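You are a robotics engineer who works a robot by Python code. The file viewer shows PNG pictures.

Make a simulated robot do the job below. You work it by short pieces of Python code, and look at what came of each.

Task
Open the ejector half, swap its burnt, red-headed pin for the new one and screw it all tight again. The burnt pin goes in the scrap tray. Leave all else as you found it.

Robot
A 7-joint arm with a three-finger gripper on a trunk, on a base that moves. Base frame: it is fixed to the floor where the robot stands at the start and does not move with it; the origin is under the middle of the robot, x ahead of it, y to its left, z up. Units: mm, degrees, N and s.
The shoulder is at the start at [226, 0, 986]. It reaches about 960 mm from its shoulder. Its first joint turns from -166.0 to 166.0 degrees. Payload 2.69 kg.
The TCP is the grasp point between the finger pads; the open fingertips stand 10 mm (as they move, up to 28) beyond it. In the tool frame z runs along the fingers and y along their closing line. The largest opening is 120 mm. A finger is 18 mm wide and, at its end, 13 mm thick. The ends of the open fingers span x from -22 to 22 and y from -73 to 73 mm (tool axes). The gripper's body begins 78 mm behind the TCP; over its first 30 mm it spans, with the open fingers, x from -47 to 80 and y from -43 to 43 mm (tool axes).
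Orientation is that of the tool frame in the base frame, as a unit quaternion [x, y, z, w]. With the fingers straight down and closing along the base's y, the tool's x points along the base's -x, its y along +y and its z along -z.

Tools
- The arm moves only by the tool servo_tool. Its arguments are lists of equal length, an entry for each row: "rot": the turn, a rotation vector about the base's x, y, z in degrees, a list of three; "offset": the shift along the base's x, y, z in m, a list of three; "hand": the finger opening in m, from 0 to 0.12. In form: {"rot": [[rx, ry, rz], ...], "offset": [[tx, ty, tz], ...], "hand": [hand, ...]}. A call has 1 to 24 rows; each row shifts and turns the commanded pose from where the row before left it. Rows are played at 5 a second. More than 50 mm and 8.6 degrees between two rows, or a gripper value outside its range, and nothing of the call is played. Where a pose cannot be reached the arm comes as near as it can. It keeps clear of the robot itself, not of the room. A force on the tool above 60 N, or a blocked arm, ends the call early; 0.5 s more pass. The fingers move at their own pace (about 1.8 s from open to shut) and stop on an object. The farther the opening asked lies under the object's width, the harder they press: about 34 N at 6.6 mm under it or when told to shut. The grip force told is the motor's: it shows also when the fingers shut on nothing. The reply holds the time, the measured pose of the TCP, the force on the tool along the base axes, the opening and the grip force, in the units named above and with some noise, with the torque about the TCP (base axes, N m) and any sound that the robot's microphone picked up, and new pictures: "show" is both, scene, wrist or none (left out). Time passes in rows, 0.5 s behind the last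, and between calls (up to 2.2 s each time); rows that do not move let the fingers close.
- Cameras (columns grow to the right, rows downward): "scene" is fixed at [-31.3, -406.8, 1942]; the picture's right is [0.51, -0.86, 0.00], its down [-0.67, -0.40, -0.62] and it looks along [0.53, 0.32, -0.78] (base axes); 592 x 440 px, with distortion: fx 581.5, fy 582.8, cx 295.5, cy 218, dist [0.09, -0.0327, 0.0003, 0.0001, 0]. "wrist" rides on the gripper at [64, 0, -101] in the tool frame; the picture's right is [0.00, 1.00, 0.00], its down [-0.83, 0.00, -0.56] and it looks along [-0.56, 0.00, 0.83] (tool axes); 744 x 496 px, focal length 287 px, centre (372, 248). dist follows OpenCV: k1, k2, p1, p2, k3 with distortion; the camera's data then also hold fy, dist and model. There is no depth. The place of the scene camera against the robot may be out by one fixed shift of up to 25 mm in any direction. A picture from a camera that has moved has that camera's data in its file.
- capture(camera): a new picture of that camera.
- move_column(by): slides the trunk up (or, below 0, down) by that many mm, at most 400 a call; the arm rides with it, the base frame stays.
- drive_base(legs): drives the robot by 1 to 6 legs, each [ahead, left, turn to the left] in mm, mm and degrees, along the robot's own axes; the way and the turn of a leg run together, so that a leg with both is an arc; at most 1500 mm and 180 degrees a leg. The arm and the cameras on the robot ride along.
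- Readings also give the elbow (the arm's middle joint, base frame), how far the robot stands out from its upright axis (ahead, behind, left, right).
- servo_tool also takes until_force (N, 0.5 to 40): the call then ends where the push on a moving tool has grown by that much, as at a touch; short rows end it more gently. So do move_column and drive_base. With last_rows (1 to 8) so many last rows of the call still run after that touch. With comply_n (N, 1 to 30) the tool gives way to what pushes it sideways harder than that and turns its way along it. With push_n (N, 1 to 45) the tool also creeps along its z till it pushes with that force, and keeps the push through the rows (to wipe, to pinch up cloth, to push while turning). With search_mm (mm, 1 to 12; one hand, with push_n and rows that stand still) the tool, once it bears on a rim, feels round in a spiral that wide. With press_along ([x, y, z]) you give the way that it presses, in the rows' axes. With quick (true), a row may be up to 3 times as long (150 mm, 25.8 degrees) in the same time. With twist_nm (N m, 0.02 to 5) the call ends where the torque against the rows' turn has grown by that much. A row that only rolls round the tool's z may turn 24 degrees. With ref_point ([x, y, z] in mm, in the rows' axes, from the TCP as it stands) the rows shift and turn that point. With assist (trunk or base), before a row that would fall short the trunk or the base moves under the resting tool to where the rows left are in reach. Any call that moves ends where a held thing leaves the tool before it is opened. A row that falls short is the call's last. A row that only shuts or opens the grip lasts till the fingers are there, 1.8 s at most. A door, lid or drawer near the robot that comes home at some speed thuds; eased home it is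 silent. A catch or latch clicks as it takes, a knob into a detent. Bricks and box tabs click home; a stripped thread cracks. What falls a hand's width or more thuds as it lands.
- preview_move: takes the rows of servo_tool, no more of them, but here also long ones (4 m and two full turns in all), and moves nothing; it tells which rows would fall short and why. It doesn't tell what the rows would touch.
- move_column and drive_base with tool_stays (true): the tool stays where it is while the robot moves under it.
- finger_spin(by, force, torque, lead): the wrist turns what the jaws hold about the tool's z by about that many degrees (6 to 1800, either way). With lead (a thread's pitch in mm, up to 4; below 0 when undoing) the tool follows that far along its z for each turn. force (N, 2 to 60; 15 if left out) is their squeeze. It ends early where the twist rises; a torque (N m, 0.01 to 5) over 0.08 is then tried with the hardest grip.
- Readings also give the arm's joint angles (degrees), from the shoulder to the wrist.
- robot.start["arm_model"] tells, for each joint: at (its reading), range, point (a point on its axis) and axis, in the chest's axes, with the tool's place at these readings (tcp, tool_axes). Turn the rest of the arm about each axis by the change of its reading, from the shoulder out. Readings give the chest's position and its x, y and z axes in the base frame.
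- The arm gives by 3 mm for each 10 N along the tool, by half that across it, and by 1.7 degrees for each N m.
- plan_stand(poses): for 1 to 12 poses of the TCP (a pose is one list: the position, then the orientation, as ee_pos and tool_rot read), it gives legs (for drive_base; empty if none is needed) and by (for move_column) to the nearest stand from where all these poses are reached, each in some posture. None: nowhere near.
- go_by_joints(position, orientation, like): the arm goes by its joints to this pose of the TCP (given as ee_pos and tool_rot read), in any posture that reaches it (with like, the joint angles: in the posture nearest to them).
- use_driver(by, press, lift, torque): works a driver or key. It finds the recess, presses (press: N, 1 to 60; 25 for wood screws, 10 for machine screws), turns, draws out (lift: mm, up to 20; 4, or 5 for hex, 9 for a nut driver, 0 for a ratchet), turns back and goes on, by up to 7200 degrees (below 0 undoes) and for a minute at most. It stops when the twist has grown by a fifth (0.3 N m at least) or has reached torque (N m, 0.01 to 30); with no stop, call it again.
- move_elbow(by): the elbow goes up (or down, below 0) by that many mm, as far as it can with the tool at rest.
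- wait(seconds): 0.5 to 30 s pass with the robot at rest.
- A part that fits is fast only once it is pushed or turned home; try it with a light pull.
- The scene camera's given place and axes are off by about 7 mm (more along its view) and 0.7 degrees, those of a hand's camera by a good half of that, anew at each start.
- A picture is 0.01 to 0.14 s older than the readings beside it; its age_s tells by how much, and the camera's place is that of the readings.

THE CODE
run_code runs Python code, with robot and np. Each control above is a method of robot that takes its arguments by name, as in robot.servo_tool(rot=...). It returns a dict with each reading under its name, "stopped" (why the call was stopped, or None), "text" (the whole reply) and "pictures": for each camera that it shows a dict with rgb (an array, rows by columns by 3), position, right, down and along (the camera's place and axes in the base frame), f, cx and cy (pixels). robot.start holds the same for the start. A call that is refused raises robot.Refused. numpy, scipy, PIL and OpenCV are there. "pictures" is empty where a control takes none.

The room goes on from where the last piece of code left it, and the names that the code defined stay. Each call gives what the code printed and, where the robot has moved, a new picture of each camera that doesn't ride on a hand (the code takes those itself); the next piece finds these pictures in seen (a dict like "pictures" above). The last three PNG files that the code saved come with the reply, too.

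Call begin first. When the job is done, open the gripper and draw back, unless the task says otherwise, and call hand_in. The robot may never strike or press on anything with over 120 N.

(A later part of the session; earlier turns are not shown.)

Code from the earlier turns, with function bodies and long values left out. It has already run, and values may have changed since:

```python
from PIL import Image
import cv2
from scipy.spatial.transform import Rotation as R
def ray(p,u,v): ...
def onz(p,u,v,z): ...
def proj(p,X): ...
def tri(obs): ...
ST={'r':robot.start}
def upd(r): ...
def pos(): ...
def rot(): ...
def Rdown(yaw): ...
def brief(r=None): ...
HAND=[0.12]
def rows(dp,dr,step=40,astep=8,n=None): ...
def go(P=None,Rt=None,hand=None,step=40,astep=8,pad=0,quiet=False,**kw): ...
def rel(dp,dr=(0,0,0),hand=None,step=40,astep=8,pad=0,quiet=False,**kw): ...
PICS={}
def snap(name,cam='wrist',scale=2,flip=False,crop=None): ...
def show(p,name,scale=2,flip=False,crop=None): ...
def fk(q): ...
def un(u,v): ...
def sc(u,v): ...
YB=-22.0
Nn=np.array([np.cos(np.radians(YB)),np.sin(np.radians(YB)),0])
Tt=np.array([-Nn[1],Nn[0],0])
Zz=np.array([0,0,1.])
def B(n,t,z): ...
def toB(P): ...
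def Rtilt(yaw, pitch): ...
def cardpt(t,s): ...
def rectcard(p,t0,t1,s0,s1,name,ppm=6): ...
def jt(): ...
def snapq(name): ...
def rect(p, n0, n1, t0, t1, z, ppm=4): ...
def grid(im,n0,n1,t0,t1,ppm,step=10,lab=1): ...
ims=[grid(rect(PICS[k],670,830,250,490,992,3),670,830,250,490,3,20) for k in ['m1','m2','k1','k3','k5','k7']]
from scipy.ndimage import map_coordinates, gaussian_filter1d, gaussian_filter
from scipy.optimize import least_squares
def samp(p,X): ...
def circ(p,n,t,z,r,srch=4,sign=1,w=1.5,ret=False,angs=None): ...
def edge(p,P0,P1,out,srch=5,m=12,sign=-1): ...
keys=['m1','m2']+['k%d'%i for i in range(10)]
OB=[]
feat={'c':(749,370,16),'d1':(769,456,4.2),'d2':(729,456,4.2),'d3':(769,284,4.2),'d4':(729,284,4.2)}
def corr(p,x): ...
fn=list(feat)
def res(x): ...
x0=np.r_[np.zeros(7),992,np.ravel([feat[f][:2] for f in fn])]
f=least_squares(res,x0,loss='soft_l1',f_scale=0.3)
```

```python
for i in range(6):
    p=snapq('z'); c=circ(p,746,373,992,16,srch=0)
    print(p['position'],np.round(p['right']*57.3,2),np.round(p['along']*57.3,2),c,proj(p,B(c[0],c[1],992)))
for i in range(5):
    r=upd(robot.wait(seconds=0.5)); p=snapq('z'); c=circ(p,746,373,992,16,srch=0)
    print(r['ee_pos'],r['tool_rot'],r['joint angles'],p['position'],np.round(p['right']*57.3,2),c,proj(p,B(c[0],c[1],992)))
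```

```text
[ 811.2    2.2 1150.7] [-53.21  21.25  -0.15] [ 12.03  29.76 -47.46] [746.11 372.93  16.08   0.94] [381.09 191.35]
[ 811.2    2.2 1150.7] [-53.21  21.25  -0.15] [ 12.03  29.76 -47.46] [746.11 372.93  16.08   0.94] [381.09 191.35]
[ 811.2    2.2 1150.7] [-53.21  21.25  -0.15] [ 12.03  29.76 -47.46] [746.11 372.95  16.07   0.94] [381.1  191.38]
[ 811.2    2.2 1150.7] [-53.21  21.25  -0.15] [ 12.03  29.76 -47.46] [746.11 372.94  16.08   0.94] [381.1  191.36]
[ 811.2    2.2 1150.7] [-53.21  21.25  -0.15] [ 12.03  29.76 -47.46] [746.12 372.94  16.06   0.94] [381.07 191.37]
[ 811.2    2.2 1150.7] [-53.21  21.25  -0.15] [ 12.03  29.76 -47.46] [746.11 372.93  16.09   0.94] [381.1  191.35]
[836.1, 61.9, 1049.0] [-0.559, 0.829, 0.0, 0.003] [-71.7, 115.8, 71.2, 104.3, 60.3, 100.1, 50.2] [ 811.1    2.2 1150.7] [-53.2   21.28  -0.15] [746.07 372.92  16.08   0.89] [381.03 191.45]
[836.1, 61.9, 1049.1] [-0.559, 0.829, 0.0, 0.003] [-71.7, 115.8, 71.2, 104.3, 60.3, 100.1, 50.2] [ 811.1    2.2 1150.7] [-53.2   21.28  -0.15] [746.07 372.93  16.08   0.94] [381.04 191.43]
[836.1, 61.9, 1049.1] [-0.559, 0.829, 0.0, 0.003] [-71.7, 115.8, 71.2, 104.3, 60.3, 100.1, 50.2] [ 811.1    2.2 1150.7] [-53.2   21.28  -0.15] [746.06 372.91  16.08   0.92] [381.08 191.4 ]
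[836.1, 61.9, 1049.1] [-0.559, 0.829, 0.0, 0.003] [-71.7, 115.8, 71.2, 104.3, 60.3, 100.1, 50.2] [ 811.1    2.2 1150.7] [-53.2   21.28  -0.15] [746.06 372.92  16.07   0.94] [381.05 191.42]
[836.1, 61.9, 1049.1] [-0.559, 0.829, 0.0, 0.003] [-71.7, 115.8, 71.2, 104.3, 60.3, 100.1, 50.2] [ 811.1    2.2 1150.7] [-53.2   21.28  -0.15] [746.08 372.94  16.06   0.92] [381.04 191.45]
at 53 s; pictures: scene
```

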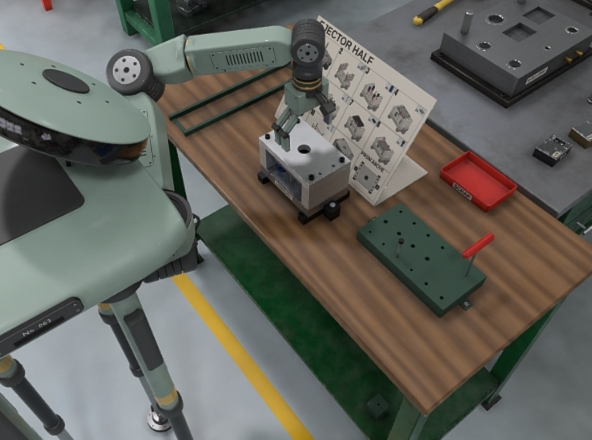

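```python
go(B(750,200,1070),Rdown(YB+135),quiet=True)
views=[(B(810,80,1020),YB+180,0),(B(810,80,1020),YB+270,0),(B(820,60,1020),YB+90,0),(B(800,80,1020),YB+10,0),(B(780,-20,1060),YB+10,0),(B(830,-20,1060),YB+90,-15),(B(850,-20,1060),YB+180,-10),(B(850,10,1040),YB+270,0),(B(740,100,1040),YB+200,-15)]
for i,(P,y,pt) in enumerate(views):
    go(P,Rtilt(y,pt),pad=4,quiet=True); jt(); snapq('r%d'%i)
ims=[cv2.resize(PICS['r%d'%i]['rgb'][::-1,::-1],(496,330)) for i in range(9)]
Image.fromarray(np.vstack([np.hstack(ims[i*3:i*3+3]) for i in range(3)])).save('all.png')
CAL=f.x[:7].copy()
ims=[grid(rect(corr(PICS[k],CAL),740,910,-150,180,890,2.2),740,910,-150,180,2.2,20) for k in ['r0','r1','r2','r3','r5','r6']]
Image.fromarray(np.vstack([np.hstack(ims[i*2:i*2+2]) for i in range(3)])).save('all2.png')
```

```text
q [-26.4, 116.1, 83.2, 88.1, 63.8, 96.7, -64.7] elbowB [ 630.03  386.67 1196.5 ] tcpB [ 811.7    78.48 1022.9 ]
  q [-26.9, 116.3, 83.6, 89.0, 63.6, 96.1, -155.1] elbowB [ 629.37  388.56 1199.9 ] tcpB [ 809.12   79.81 1018.7 ]
  q [-20.9, 106.9, 75.3, 84.6, 74.2, 105.7, 21.6] elbowB [ 661.42  369.04 1147.6 ] tcpB [ 818.32   61.31 1019.6 ]
  q [-24.9, 105.8, 72.9, 90.5, 73.4, 106.2, 99.2] elbowB [ 653.78  390.87 1147.3 ] tcpB [ 800.23   78.05 1020.6 ]
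  q [-9.8, 110.5, 74.6, 79.3, 71.8, 107.9, 94.2] elbowB [ 664.33  298.82 1173.6 ] tcpB [ 779.42  -20.73 1058.7 ]
  q [-16.3, 111.0, 77.2, 76.0, 65.4, 93.1, 24.0] elbowB [ 659.02  338.41 1175.8 ] tcpB [ 830.67  -18.36 1061.7 ]
  q [-8.6, 116.3, 84.2, 72.7, 75.4, 98.8, -66.7] elbowB [ 648.59  291.6  1199.5 ] tcpB [ 849.83  -19.9  1060.5 ]
  q [-10.5, 117.8, 90.9, 68.9, 63.8, 99.0, -150.4] elbowB [ 646.87  300.4  1201.7 ] tcpB [ 849.66    8.83 1038.4 ]
  q [-34.2, 115.5, 70.1, 110.6, 73.8, 100.9, -101.0] elbowB [ 615.14  428.86 1202.5 ] tcpB [ 739.95  101.26 1041.6 ]
at 83 s; pictures: scene, all.png, all2.png
```

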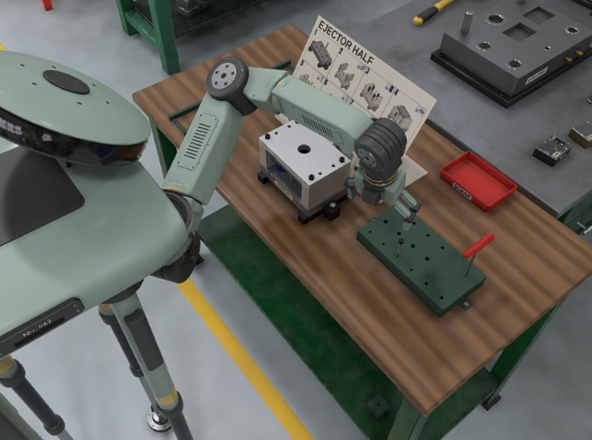

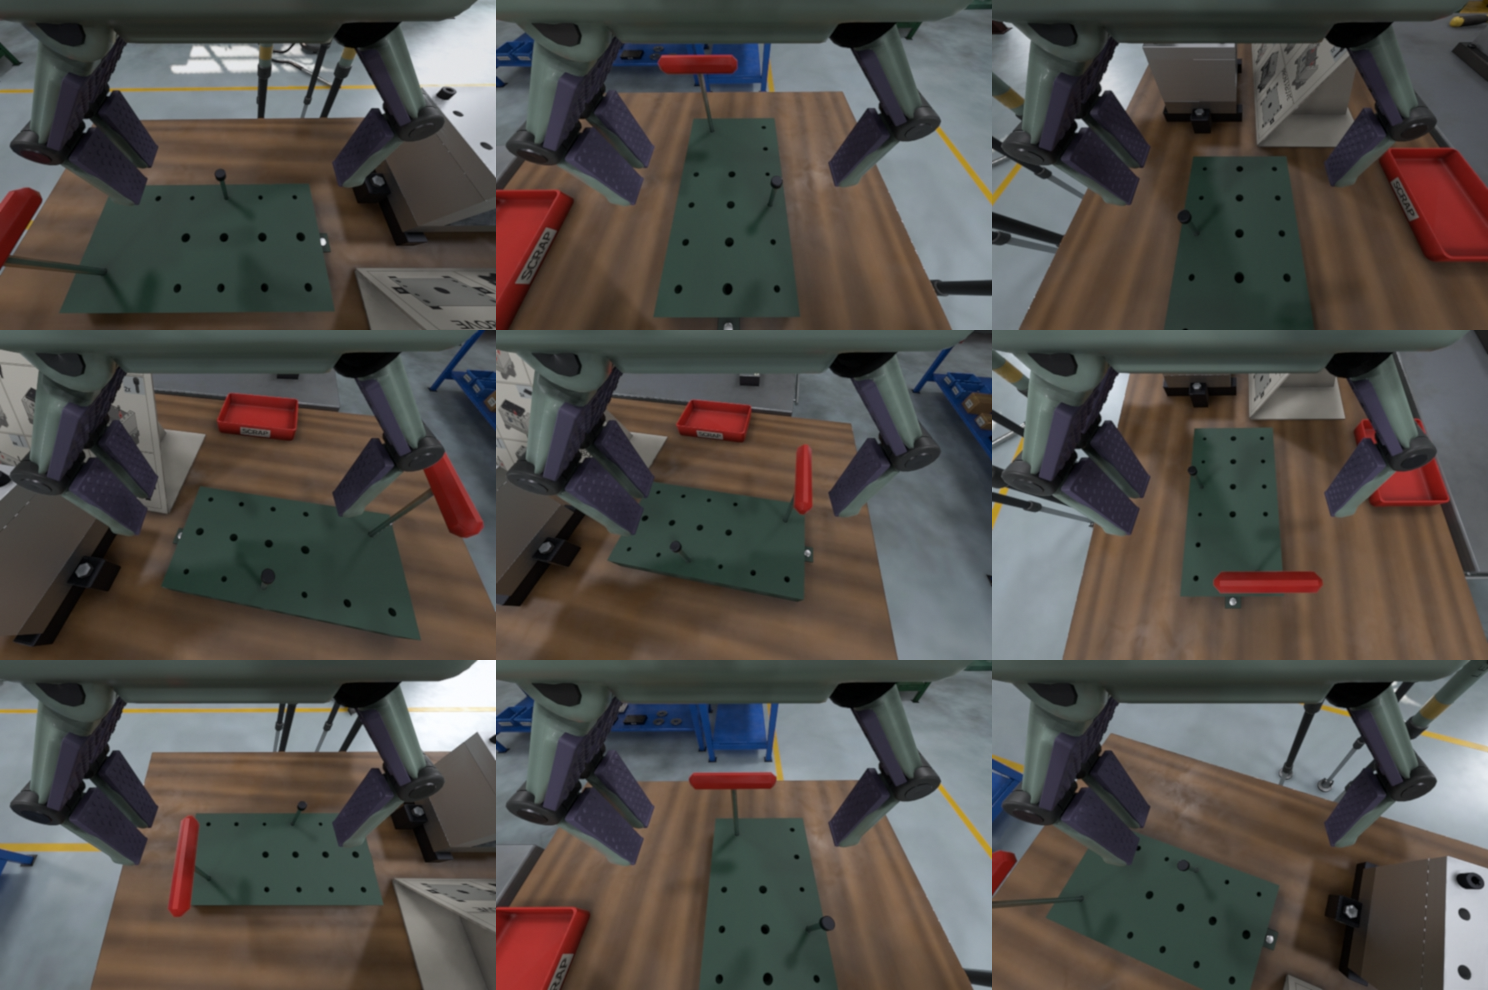

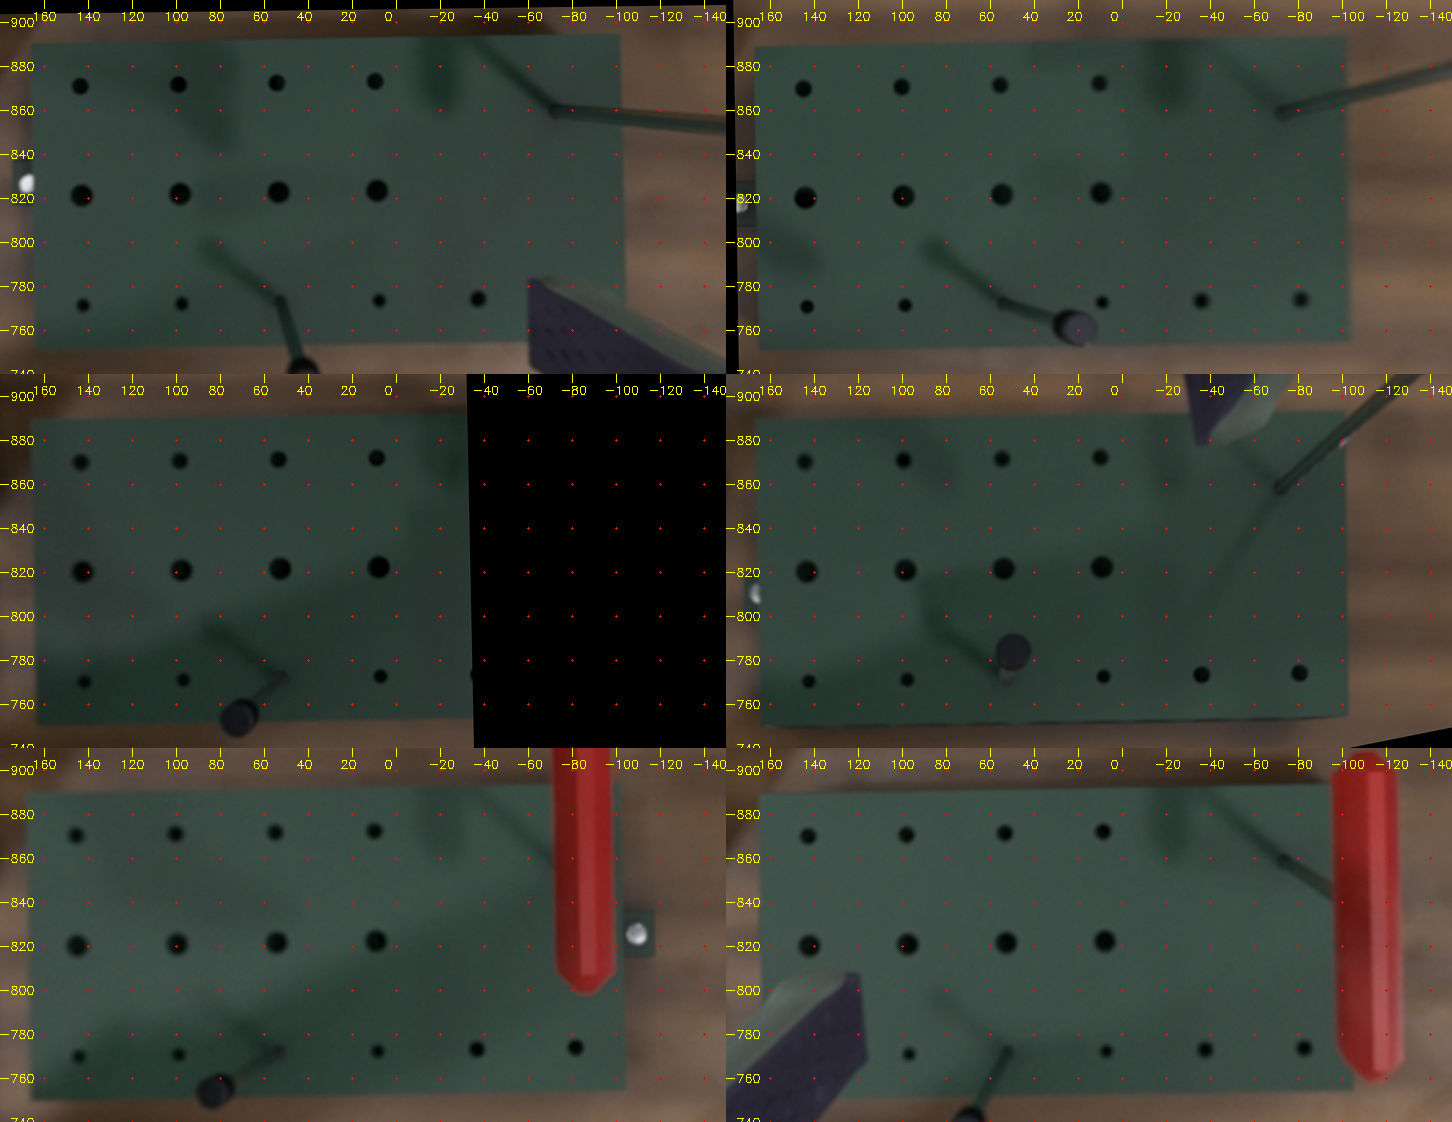

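```python
rf={}
for i in range(4):
    rf['b%d'%i]=(870.3+0.7*i,144-45*i,3.7); rf['m%d'%i]=(820.3+0.7*i,143.3-45*i,5)
for i in (0,1,3): rf['f%d'%i]=(770.3+0.7*i,142.5-45*i,2.9)
for i in (4,5): rf['f%d'%i]=(770.3+0.7*i,142.5-45*i+1,3.7)
OB2=[]
rk=['r%d'%i for i in range(9)]
for k in rk:
    p=corr(PICS[k],CAL); s=k
    for ff,(n,t,r) in rf.items():
        uv=proj(p,B(n,t,890))
        if not(10<uv[0]<734 and 12<uv[1]<420): continue
        c=circ(p,n,t,890,r,srch=2.5)
        if c is None: continue
        if c[3]>0.7 and abs(c[2]-r)<0.5: OB2.append((k,ff,proj(p,B(c[0],c[1],890)))); s+=' %s:%.1f'%(ff,c[2])
    print(s)
allk=keys+rk; fa=list(feat)+list(rf); OBA=OB+OB2
def pert(p,y):
    q=dict(p);Rr=R.from_rotvec(np.radians(y[3:])).as_matrix();c=p['tcp']+np.array([0,0,150.])
    q['position']=c+Rr@(p['position']-c)+y[:3]
    for a in('right','down','along'): q[a]=Rr@p[a]
    return q
def res2(x):
    nf=len(fa);Y=x[9+2*nf:].reshape(-1,6)
    cs={k:pert(corr(PICS[k],x[:7]),Y[j]) for j,k in enumerate(allk)};out=[]
    for k,ff,uv in OBA:
        i=fa.index(ff); out+=list((proj(cs[k],B(x[9+2*i],x[10+2*i],x[7] if i<5 else x[8]))-uv)/0.15)
    return np.r_[out,x[:3]/4,x[3:6]/0.5,x[6]/0.3,(Y/np.array([.4,.4,.4,.12,.12,.12])).ravel()]
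x0=np.r_[CAL,992,890,np.ravel([feat[f_][:2] for f_ in feat]),np.ravel([rf[f_][:2] for f_ in rf]),np.zeros(6*len(allk))]
F=least_squares(res2,x0,loss='soft_l1',x_scale='jac',max_nfev=30)
sd=np.sqrt(np.diag(np.linalg.inv(F.jac.T@F.jac)))
print(F.x[:9],sd[:9],np.std(F.fun[:2*len(OBA)])*0.15)
HO={f_:np.array([F.x[9+2*i],F.x[10+2*i]]) for i,f_ in enumerate(fa)}; print(HO)
print(F.x[9+2*len(fa):].reshape(-1,6))
```

```text
r0 b0:3.6 m0:4.8 b1:3.6 m1:4.8 b2:3.6 m2:4.8 b3:3.7 m3:4.8 f0:2.6 f1:2.6 f3:2.6 f4:3.3
r1 b0:3.6 m0:4.9 b1:3.6 m1:4.8 b2:3.5 m2:4.7 b3:3.4 m3:4.6 f0:2.9 f1:2.8 f3:2.5
r2 b0:3.4 m0:4.5 b1:3.5 m1:4.6 b2:3.4 m2:4.9 b3:3.6 m3:4.9 f0:2.6 f1:2.8 f3:3.0
r3 b0:3.3 m0:4.8 m1:4.8 b2:3.4 m2:4.8 b3:3.4 m3:4.8 f0:2.9 f1:2.9 f3:2.9 f4:3.7 f5:3.6
r4 m0:4.5 m1:4.5 m2:4.6 m3:4.6 f0:2.6 f1:2.7 f3:2.8 f4:3.4 f5:3.4
r5 m1:4.6 b2:3.2 m2:4.5 b3:3.3 m3:4.5 f1:2.4 f3:2.6 f5:3.3
r6 b0:3.4 m0:4.6 b1:3.4 m1:4.6 b2:3.4 m2:4.6 b3:3.2 m3:4.6 f1:2.4 f3:2.4
r7 b1:3.6 m1:4.9 b2:3.5 m2:4.8 b3:3.5 m3:4.8 f1:2.9 f3:2.7 f4:3.2
r8 b0:3.6 m0:4.8 b1:3.6 m1:4.8 b2:3.6 m2:4.8 b3:3.6 m3:4.7 f0:2.6 f1:2.6 f3:2.7
[ -4.6   -0.22   1.34   0.48   0.45  -0.1    0.23 992.91 888.59] [0.3  0.6  1.08 0.06 0.11 0.18 0.17 1.24 1.31] 0.06499079457512347
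{'c': array([749.44, 370.34]), 'd1': array([768.6 , 454.79]), 'd2': array([728.71, 454.5 ]), 'd3': array([770.09, 286.13]), 'd4': array([730.21, 285.8 ]), 'b0': array([870.86, 143.42]), 'm0': array([821.12, 143.01]), 'b1': array([871.21,  98.67]), 'm1': array([821.46,  98.25]), 'b2': array([871.6 ,  53.82]), 'm2': array([821.81,  53.43]), 'b3': array([871.94,   9.02]), 'm3': array([822.2 ,   8.65]), 'f0': array([771.33, 142.58]), 'f1': array([771.71,  97.82]), 'f3': array([772.43,   8.23]), 'f4': array([772.81, -36.47]), 'f5': array([773.13, -81.38])}
[[ 0.02 -0.06 -0.28 -0.08  0.03 -0.06]
 [ 0.2   0.22 -0.33  0.12 -0.1   0.  ]
 [-0.04  0.03 -0.    0.11  0.01  0.09]
 [-0.09 -0.1  -0.43  0.03 -0.01  0.  ]
 [ 0.02 -0.14  0.08 -0.03 -0.02 -0.  ]
 [ 0.15 -0.04  0.17 -0.04 -0.05 -0.03]
 [-0.04 -0.37  0.5  -0.07  0.01  0.05]
 [-0.06  0.3   1.19  0.06  0.02  0.1 ]
 [-0.07  0.41  0.06  0.27  0.03  0.01]
 [ 0.08  0.48 -0.26  0.12 -0.01 -0.06]
 [ 0.02 -0.33  0.26 -0.08 -0.02  0.  ]
 [-0.17 -0.2  -0.24 -0.11  0.05 -0.05]
 [ 0.07  0.14 -0.23 -0.   -0.   -0.02]
 [ 0.15 -0.12  0.29 -0.07 -0.04  0.02]
 [ 0.18 -0.09 -0.05  0.03 -0.05 -0.01]
 [-0.06  0.06  0.3  -0.03  0.02  0.01]
 [ 0.01 -0.35  0.45 -0.01 -0.06 -0.1 ]
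 [-0.15  0.08 -0.97  0.03  0.1  -0.01]
 [ 0.04  0.15  0.02  0.03 -0.    0.05]
 [-0.01  0.01 -0.52  0.01  0.07  0.  ]
 [-0.25  0.05  0.15 -0.01  0.05  0.01]]
at 83 s; pictures: none, as the robot has not moved
```

```python
CAL=F.x[:7].copy(); YW=-21.5
def cp(k): return corr(PICS[k],CAL)
def snap(name,scale=2,flip=True,crop=None,showit=True):
    p=snapq(name); q=corr(p,CAL)
    if showit: show(q,name,scale,flip,crop)
    return q
def vrect(p,C,H,hw,z0,z1,ppm=5):
    # vertical plane through C, horizontal direction H
    hs,zs=np.meshgrid(-hw+(np.arange(int(2*hw*ppm))+.5)/ppm,z1-(np.arange(int((z1-z0)*ppm))+.5)/ppm)
    X=np.array([C[0],C[1],0])+hs[...,None]*H+zs[...,None]*Zz
    uv=proj(p,X.reshape(-1,3)).reshape(*hs.shape,2).astype(np.float32)
    im=np.ascontiguousarray(cv2.remap(p['rgb'],uv[...,0],uv[...,1],cv2.INTER_CUBIC))
    return im
def vgrid(im,hw,z0,z1,ppm,step=10):
    for z in np.arange(np.ceil(z0/step)*step,z1,step):
        y=int(round((z1-z)*ppm-.5)); cv2.putText(im,'%g'%z,(2,y+4),0,0.4,(255,255,0),1)
        for h in np.arange(-(hw//step)*step,hw,step): cv2.circle(im,(int(round((h+hw)*ppm-.5)),y),1,(0,255,255) if h==0 else (255,255,0),-1)
    return im
def gam(im,g=0.6): return (255*(im/255.)**g).astype(np.uint8)
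KC=B(859,-72.5,0)
ims=[vgrid(gam(vrect(cp(k),KC,H,hw,880,1020,4)),hw,880,1020,4) for k,H,hw in [('r1',Nn,60),('r7',Nn,60),('r4',Tt,25),('r6',Tt,25)]]
Image.fromarray(np.hstack(ims)).save('all.png')
ims=[]
for k in ['m2','k3','k5','k7']:
    ims.append(np.hstack([grid(gam(rect(cp(k),n-15,n+15,t-15,t+15,1001,10),0.5),n-15,n+15,t-15,t+15,10,5) for n,t in [(702,454),(797,455),(703,286),(798,286)]]))
Image.fromarray(np.vstack(ims)).save('all2.png')
```

```text
at 83 s; pictures: all.png, all2.png
```

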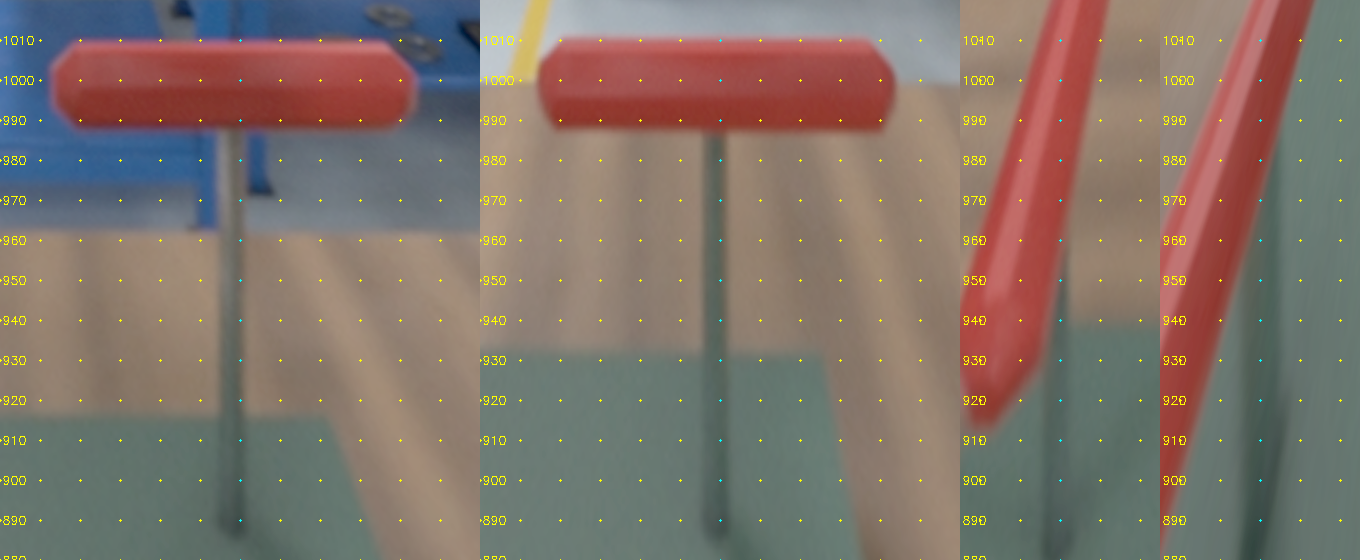

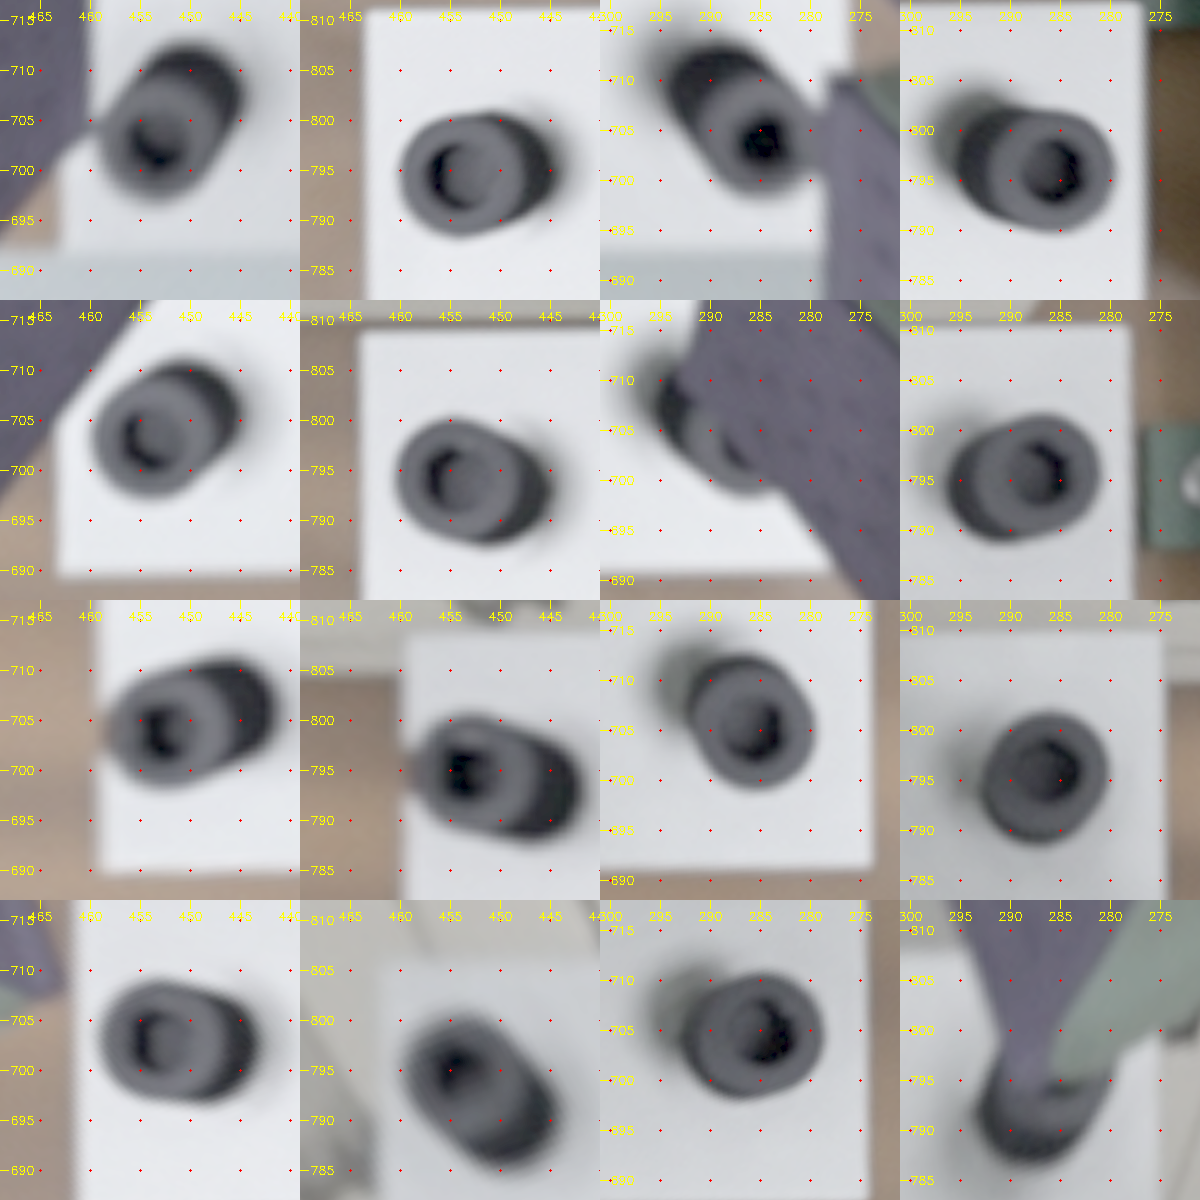

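```python
def err(P,Rt): return np.array(P)-pos(),(Rt*rot().inv()).as_rotvec(degrees=True)
P=B(857.5,-20,1030);Rt=Rdown(YW+270)
go(B(800,40,1050),Rdown(YW+230),quiet=True)
go(P,Rt,pad=2,quiet=True); print(err(P,Rt))
for i in range(3):
    rel([0,0,0],pad=1,quiet=True); print('still',err(P,Rt))
for i in range(4):
    go(P,Rt,pad=1,quiet=True); print(err(P,Rt),ST['r']['t'])
q=snap('key1')
```

```text
(array([0.47, 0.93, 1.9 ]), array([-0.03,  0.25,  0.1 ]))
still (array([0.57, 1.23, 2.  ]), array([0.06, 0.32, 0.26]))
still (array([0.67, 1.23, 2.  ]), array([0.06, 0.32, 0.26]))
still (array([0.57, 1.23, 2.1 ]), array([0.06, 0.32, 0.26]))
(array([ 0.37,  1.53, -0.5 ]), array([-0.22,  0.12, -0.4 ])) 87.6
(array([-0.03, -1.77,  0.6 ]), array([ 0.32, -0.06,  0.26])) 88.1
(array([0.37, 0.23, 0.4 ]), array([-0.35, -0.1 ,  0.36])) 88.6
(array([-0.23,  0.53,  0.2 ]), array([ 0.06,  0.32, -0.22])) 89.1
at 89 s; pictures: scene, key1.png
```

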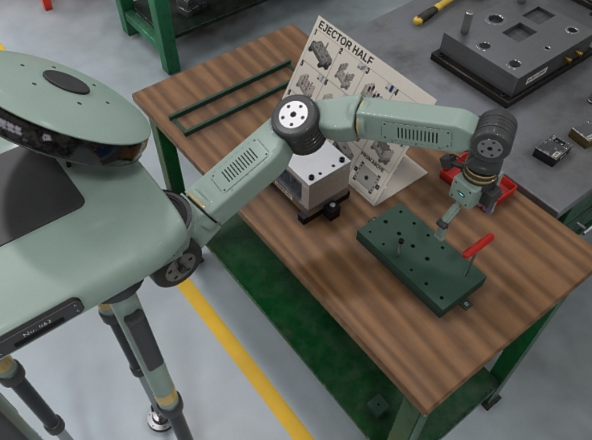

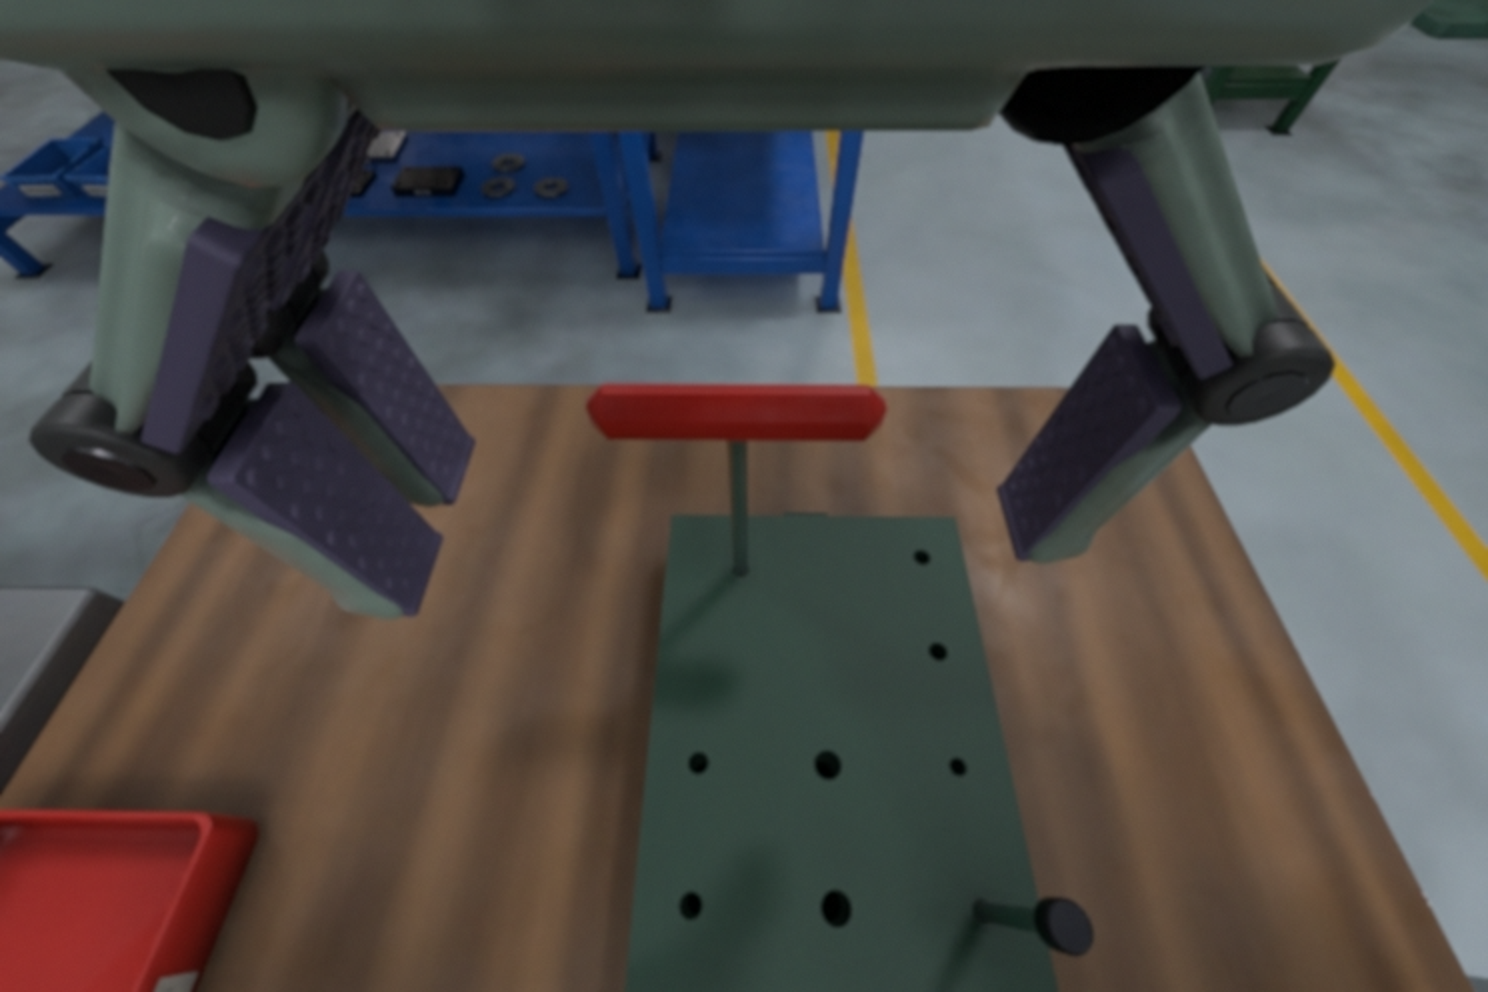

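```python
def fine(P,Rt,tol=0.3,atol=0.2,n=10,g=0.6,verbose=True):
    for i in range(n):
        dp,dr=err(P,Rt)
        if np.linalg.norm(dp)<tol and np.linalg.norm(dr)<atol: break
        gg=1.0 if np.linalg.norm(dp)>3 or np.linalg.norm(dr)>1.5 else g
        r=rel(dp*gg,dr*gg,pad=1,quiet=True)
        if r['stopped']: break
    dp,dr=err(P,Rt)
    if verbose: print('fine',i,'err',toB(dp),toB(dr),'F',toB(ST['r']['force']))
go(B(857.5,-72.5,1045),Rdown(YW+180),quiet=True)
fine(B(857.5,-72.5,1045),Rdown(YW+180)); jt()
q=snap('key2')
ims=[vgrid(gam(vrect(cp('key1'),B(857.5,-72.5,0),Nn,55,875,1020,6)),55,875,1020,6,5),grid(gam(rect(q,785,930,-100,-45,999,6)),785,930,-100,-45,6,5,2),grid(gam(rect(q,785,930,-100,-45,888.6,6)),785,930,-100,-45,6,5,2)]
Image.fromarray(np.hstack(ims)).save('all.png')
```

```text
fine 9 err [ 0.93 -0.97 -1.4 ] [ 0.09  0.13 -0.07] F [ 0.24 -0.33  0.6 ]
  q [5.8, 112.2, 87.3, 51.2, 73.9, 105.6, -60.6] elbowB [ 656.85  207.9  1175.2 ] tcpB [ 856.57  -71.53 1046.4 ]
at 97 s; pictures: scene, key2.png, all.png
```

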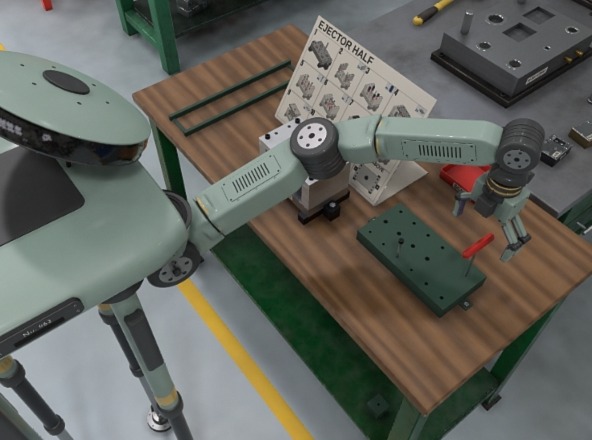

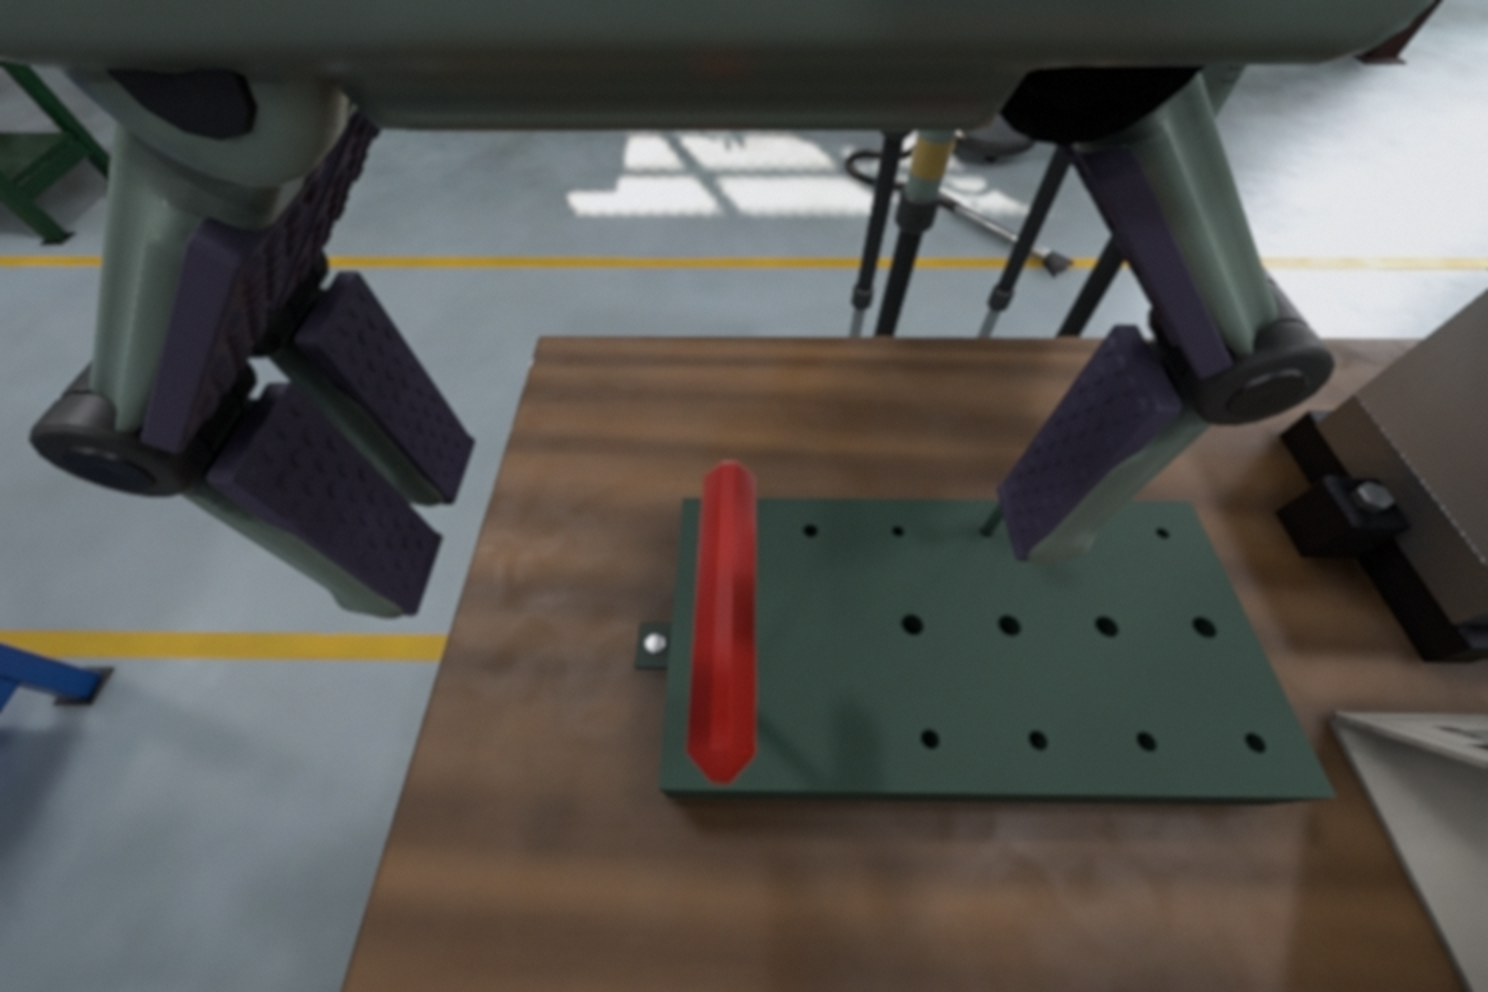

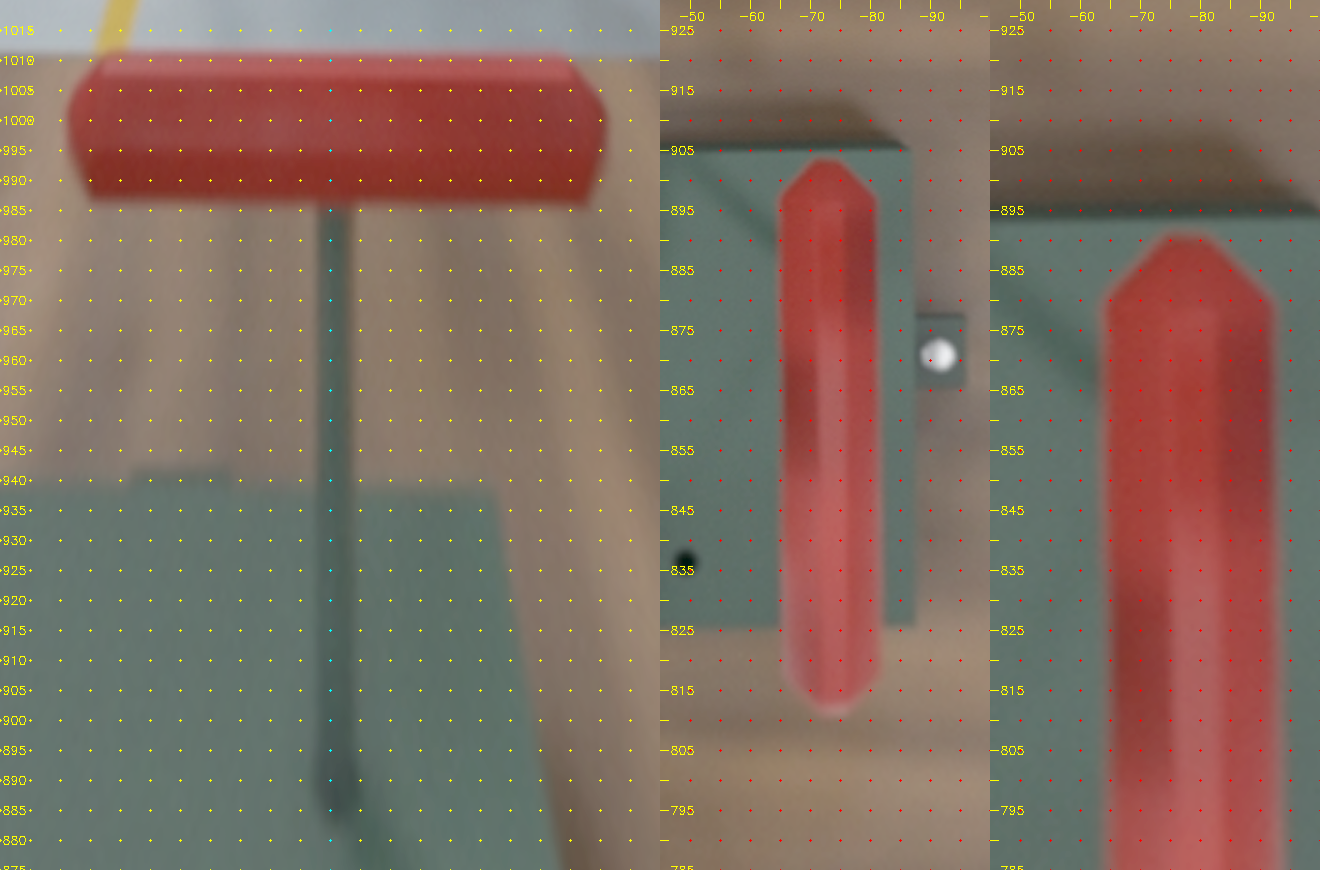

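```python
P=B(858.3,-73.2,1045);Rt=Rdown(YW+180)
def pe(tag): 
    dp,dr=err(P,Rt); print(tag,-toB(dp),-toB(dr),ST['r']['joint angles'])
pe('start')
for d in [(0,0,0),(0,0,0),(.3,0,0),(.3,0,0),(.3,0,0),(0,-.3,0),(0,-.3,0),(0,-.3,0),(0,0,-.5),(0,0,-.5),(0,0,-.5),(0,0,0),(2,0,0),(-2,0,0),(0,2,0),(0,-2,0),(0,0,2),(0,0,-2),(0,0,10),(0,0,-10)]:
    rel(B(*d),pad=2,quiet=True); pe(d)
```

```text
start [-1.73  1.67  1.4 ] [-0.09 -0.13  0.07] [5.8, 112.2, 87.3, 51.2, 73.9, 105.6, -60.6]
(0, 0, 0) [-1.45  1.78  1.3 ] [-0.09 -0.13  0.18] [5.8, 112.2, 87.3, 51.2, 73.9, 105.6, -60.6]
(0, 0, 0) [-1.45  1.78  1.3 ] [-0.09 -0.13  0.18] [5.8, 112.2, 87.3, 51.2, 73.9, 105.6, -60.6]
(0.3, 0, 0) [-1.45  1.78  1.3 ] [-0.09 -0.13  0.18] [5.8, 112.2, 87.3, 51.2, 73.9, 105.6, -60.6]
(0.3, 0, 0) [-1.45  1.78  1.3 ] [-0.09 -0.13  0.18] [5.8, 112.2, 87.3, 51.2, 73.9, 105.6, -60.6]
(0.3, 0, 0) [-1.45  1.78  1.3 ] [-0.09 -0.13  0.18] [5.8, 112.2, 87.3, 51.2, 73.9, 105.6, -60.6]
(0, -0.3, 0) [-1.45  1.78  1.3 ] [-0.09 -0.13  0.18] [5.8, 112.2, 87.3, 51.2, 73.9, 105.6, -60.6]
(0, -0.3, 0) [-1.45  1.78  1.3 ] [-0.09 -0.13  0.18] [5.8, 112.2, 87.3, 51.2, 73.9, 105.6, -60.6]
(0, -0.3, 0) [-1.24 -0.61  0.6 ] [-0.09 -0.13  0.18] [6.1, 112.2, 87.4, 50.7, 74.0, 105.6, -60.5]
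(0, 0, -0.5) [-1.07 -1.3  -0.  ] [-0.09 -0.13  0.18] [6.0, 112.1, 87.4, 50.9, 74.0, 105.6, -60.6]
(0, 0, -0.5) [-0.66 -0.71 -0.7 ] [-0.09 -0.13  0.07] [6.0, 112.1, 87.4, 51.1, 74.0, 105.5, -60.7]
(0, 0, -0.5) [-0.57 -0.67 -0.7 ] [-0.09 -0.13  0.18] [6.0, 112.1, 87.4, 51.0, 74.0, 105.5, -60.7]
(0, 0, 0) [-0.66 -0.71 -0.7 ] [-0.09 -0.13  0.18] [6.0, 112.1, 87.4, 51.0, 74.0, 105.5, -60.7]
(2, 0, 0) [ 0.69 -0.59 -0.9 ] [-0.09 -0.13  0.18] [6.3, 112.0, 87.5, 50.2, 74.2, 105.6, -60.2]
(-2, 0, 0) [-0.5   0.22 -1.5 ] [-0.09 -0.13  0.07] [5.9, 112.1, 87.3, 51.2, 74.0, 105.5, -60.7]
(0, 2, 0) [ 0.63  1.43 -0.5 ] [-0.09 -0.13  0.18] [5.7, 112.1, 87.3, 51.1, 74.0, 105.5, -60.5]
(0, -2, 0) [-1.28  0.02 -1.1 ] [-0.09 -0.13  0.07] [5.9, 112.1, 87.4, 51.2, 74.0, 105.5, -60.7]
(0, 0, 2) [-0.72 -1.37  0.9 ] [-0.09 -0.13  0.18] [6.3, 112.2, 87.4, 50.4, 74.0, 105.7, -60.4]
(0, 0, -2) [-1.45  0.16 -0.7 ] [-0.09 -0.13  0.07] [5.9, 112.1, 87.4, 51.2, 74.0, 105.5, -60.7]
(0, 0, 10) [-3.1  -0.83  9.9 ] [-0.09 -0.13  0.18] [6.7, 112.8, 87.3, 49.5, 73.9, 106.5, -60.0]
(0, 0, -10) [-2.08 -0.95 -1.3 ] [-0.09 -0.13  0.07] [5.8, 112.1, 87.4, 51.3, 74.0, 105.5, -60.7]
at 112 s; pictures: scene
```

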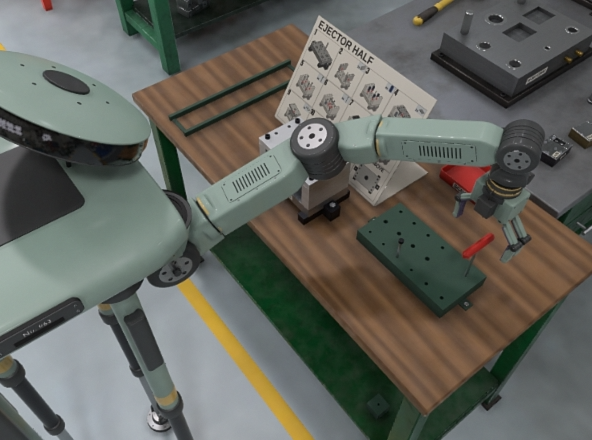

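```python
import time
t0=time.time()
def fine(P,Rt,tol=0.45,ztol=1.2,atol=0.3,n=16,verbose=True,jig=1.5):
    dp,dr=err(P,Rt)
    if np.linalg.norm(dp)>4 or np.linalg.norm(dr)>1.5:
        r=go(P,Rt,pad=1,quiet=True)
        if r['stopped']: return False
    cp_=np.zeros(3);cr=np.zeros(3);Lp=[];Lr=[];ok=False
    for i in range(n+1):
        dp,dr=err(P,Rt)
        ok=np.linalg.norm(dp[:2])<tol and abs(dp[2])<ztol and np.linalg.norm(dr[:2])<atol and abs(dr[2])<max(atol,0.5)
        if ok or i==n: break
        Lp.append(cp_+dp);Lr.append(cr+dr)
        mp=np.mean(Lp[-5:],0)-cp_; mr=np.mean(Lr[-3:],0)-cr; cp_+=mp; cr+=mr
        j=np.array([0,0,jig]) if np.linalg.norm(mp)<1.2 else np.zeros(3)
        r=upd(robot.servo_tool(rot=[list(map(float,mr)),[0,0,0],[0,0,0]],offset=[list(map(float,(mp+j)/1000)),list(map(float,-j/1000)),[0,0,0]],hand=[HAND[0]]*3))
        if r['stopped']: brief(r); break
    if verbose: print('fine',i,ok,'off',-toB(dp),-toB(dr),'F',toB(ST['r']['force']))
    return ok
rel([0,0,0],hand=40,pad=1,quiet=True)
fine(B(858.3,-73.2,1030),Rdown(YW+180)); print(time.time()-t0)
q=snap('key3'); brief()
```

```text
fine 11 True off [ 0.28 -0.11  0.5 ] [ 0.22  0.04 -0.29] F [ 0.21 -0.24  0.3 ]
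4.015444993972778
t 122.5 pos [768.6, -389.6, 1030.5] yaw 158.2 z [0.  0.2] F [0.1, -0.3, 0.3] T [-0.01, 0.01, -0.03] gap 40.1 gf 0.1 stop None
   | joints allow a turn about the tool's z of: [230.0, -110.0]
at 123 s; pictures: scene, key3.png
```

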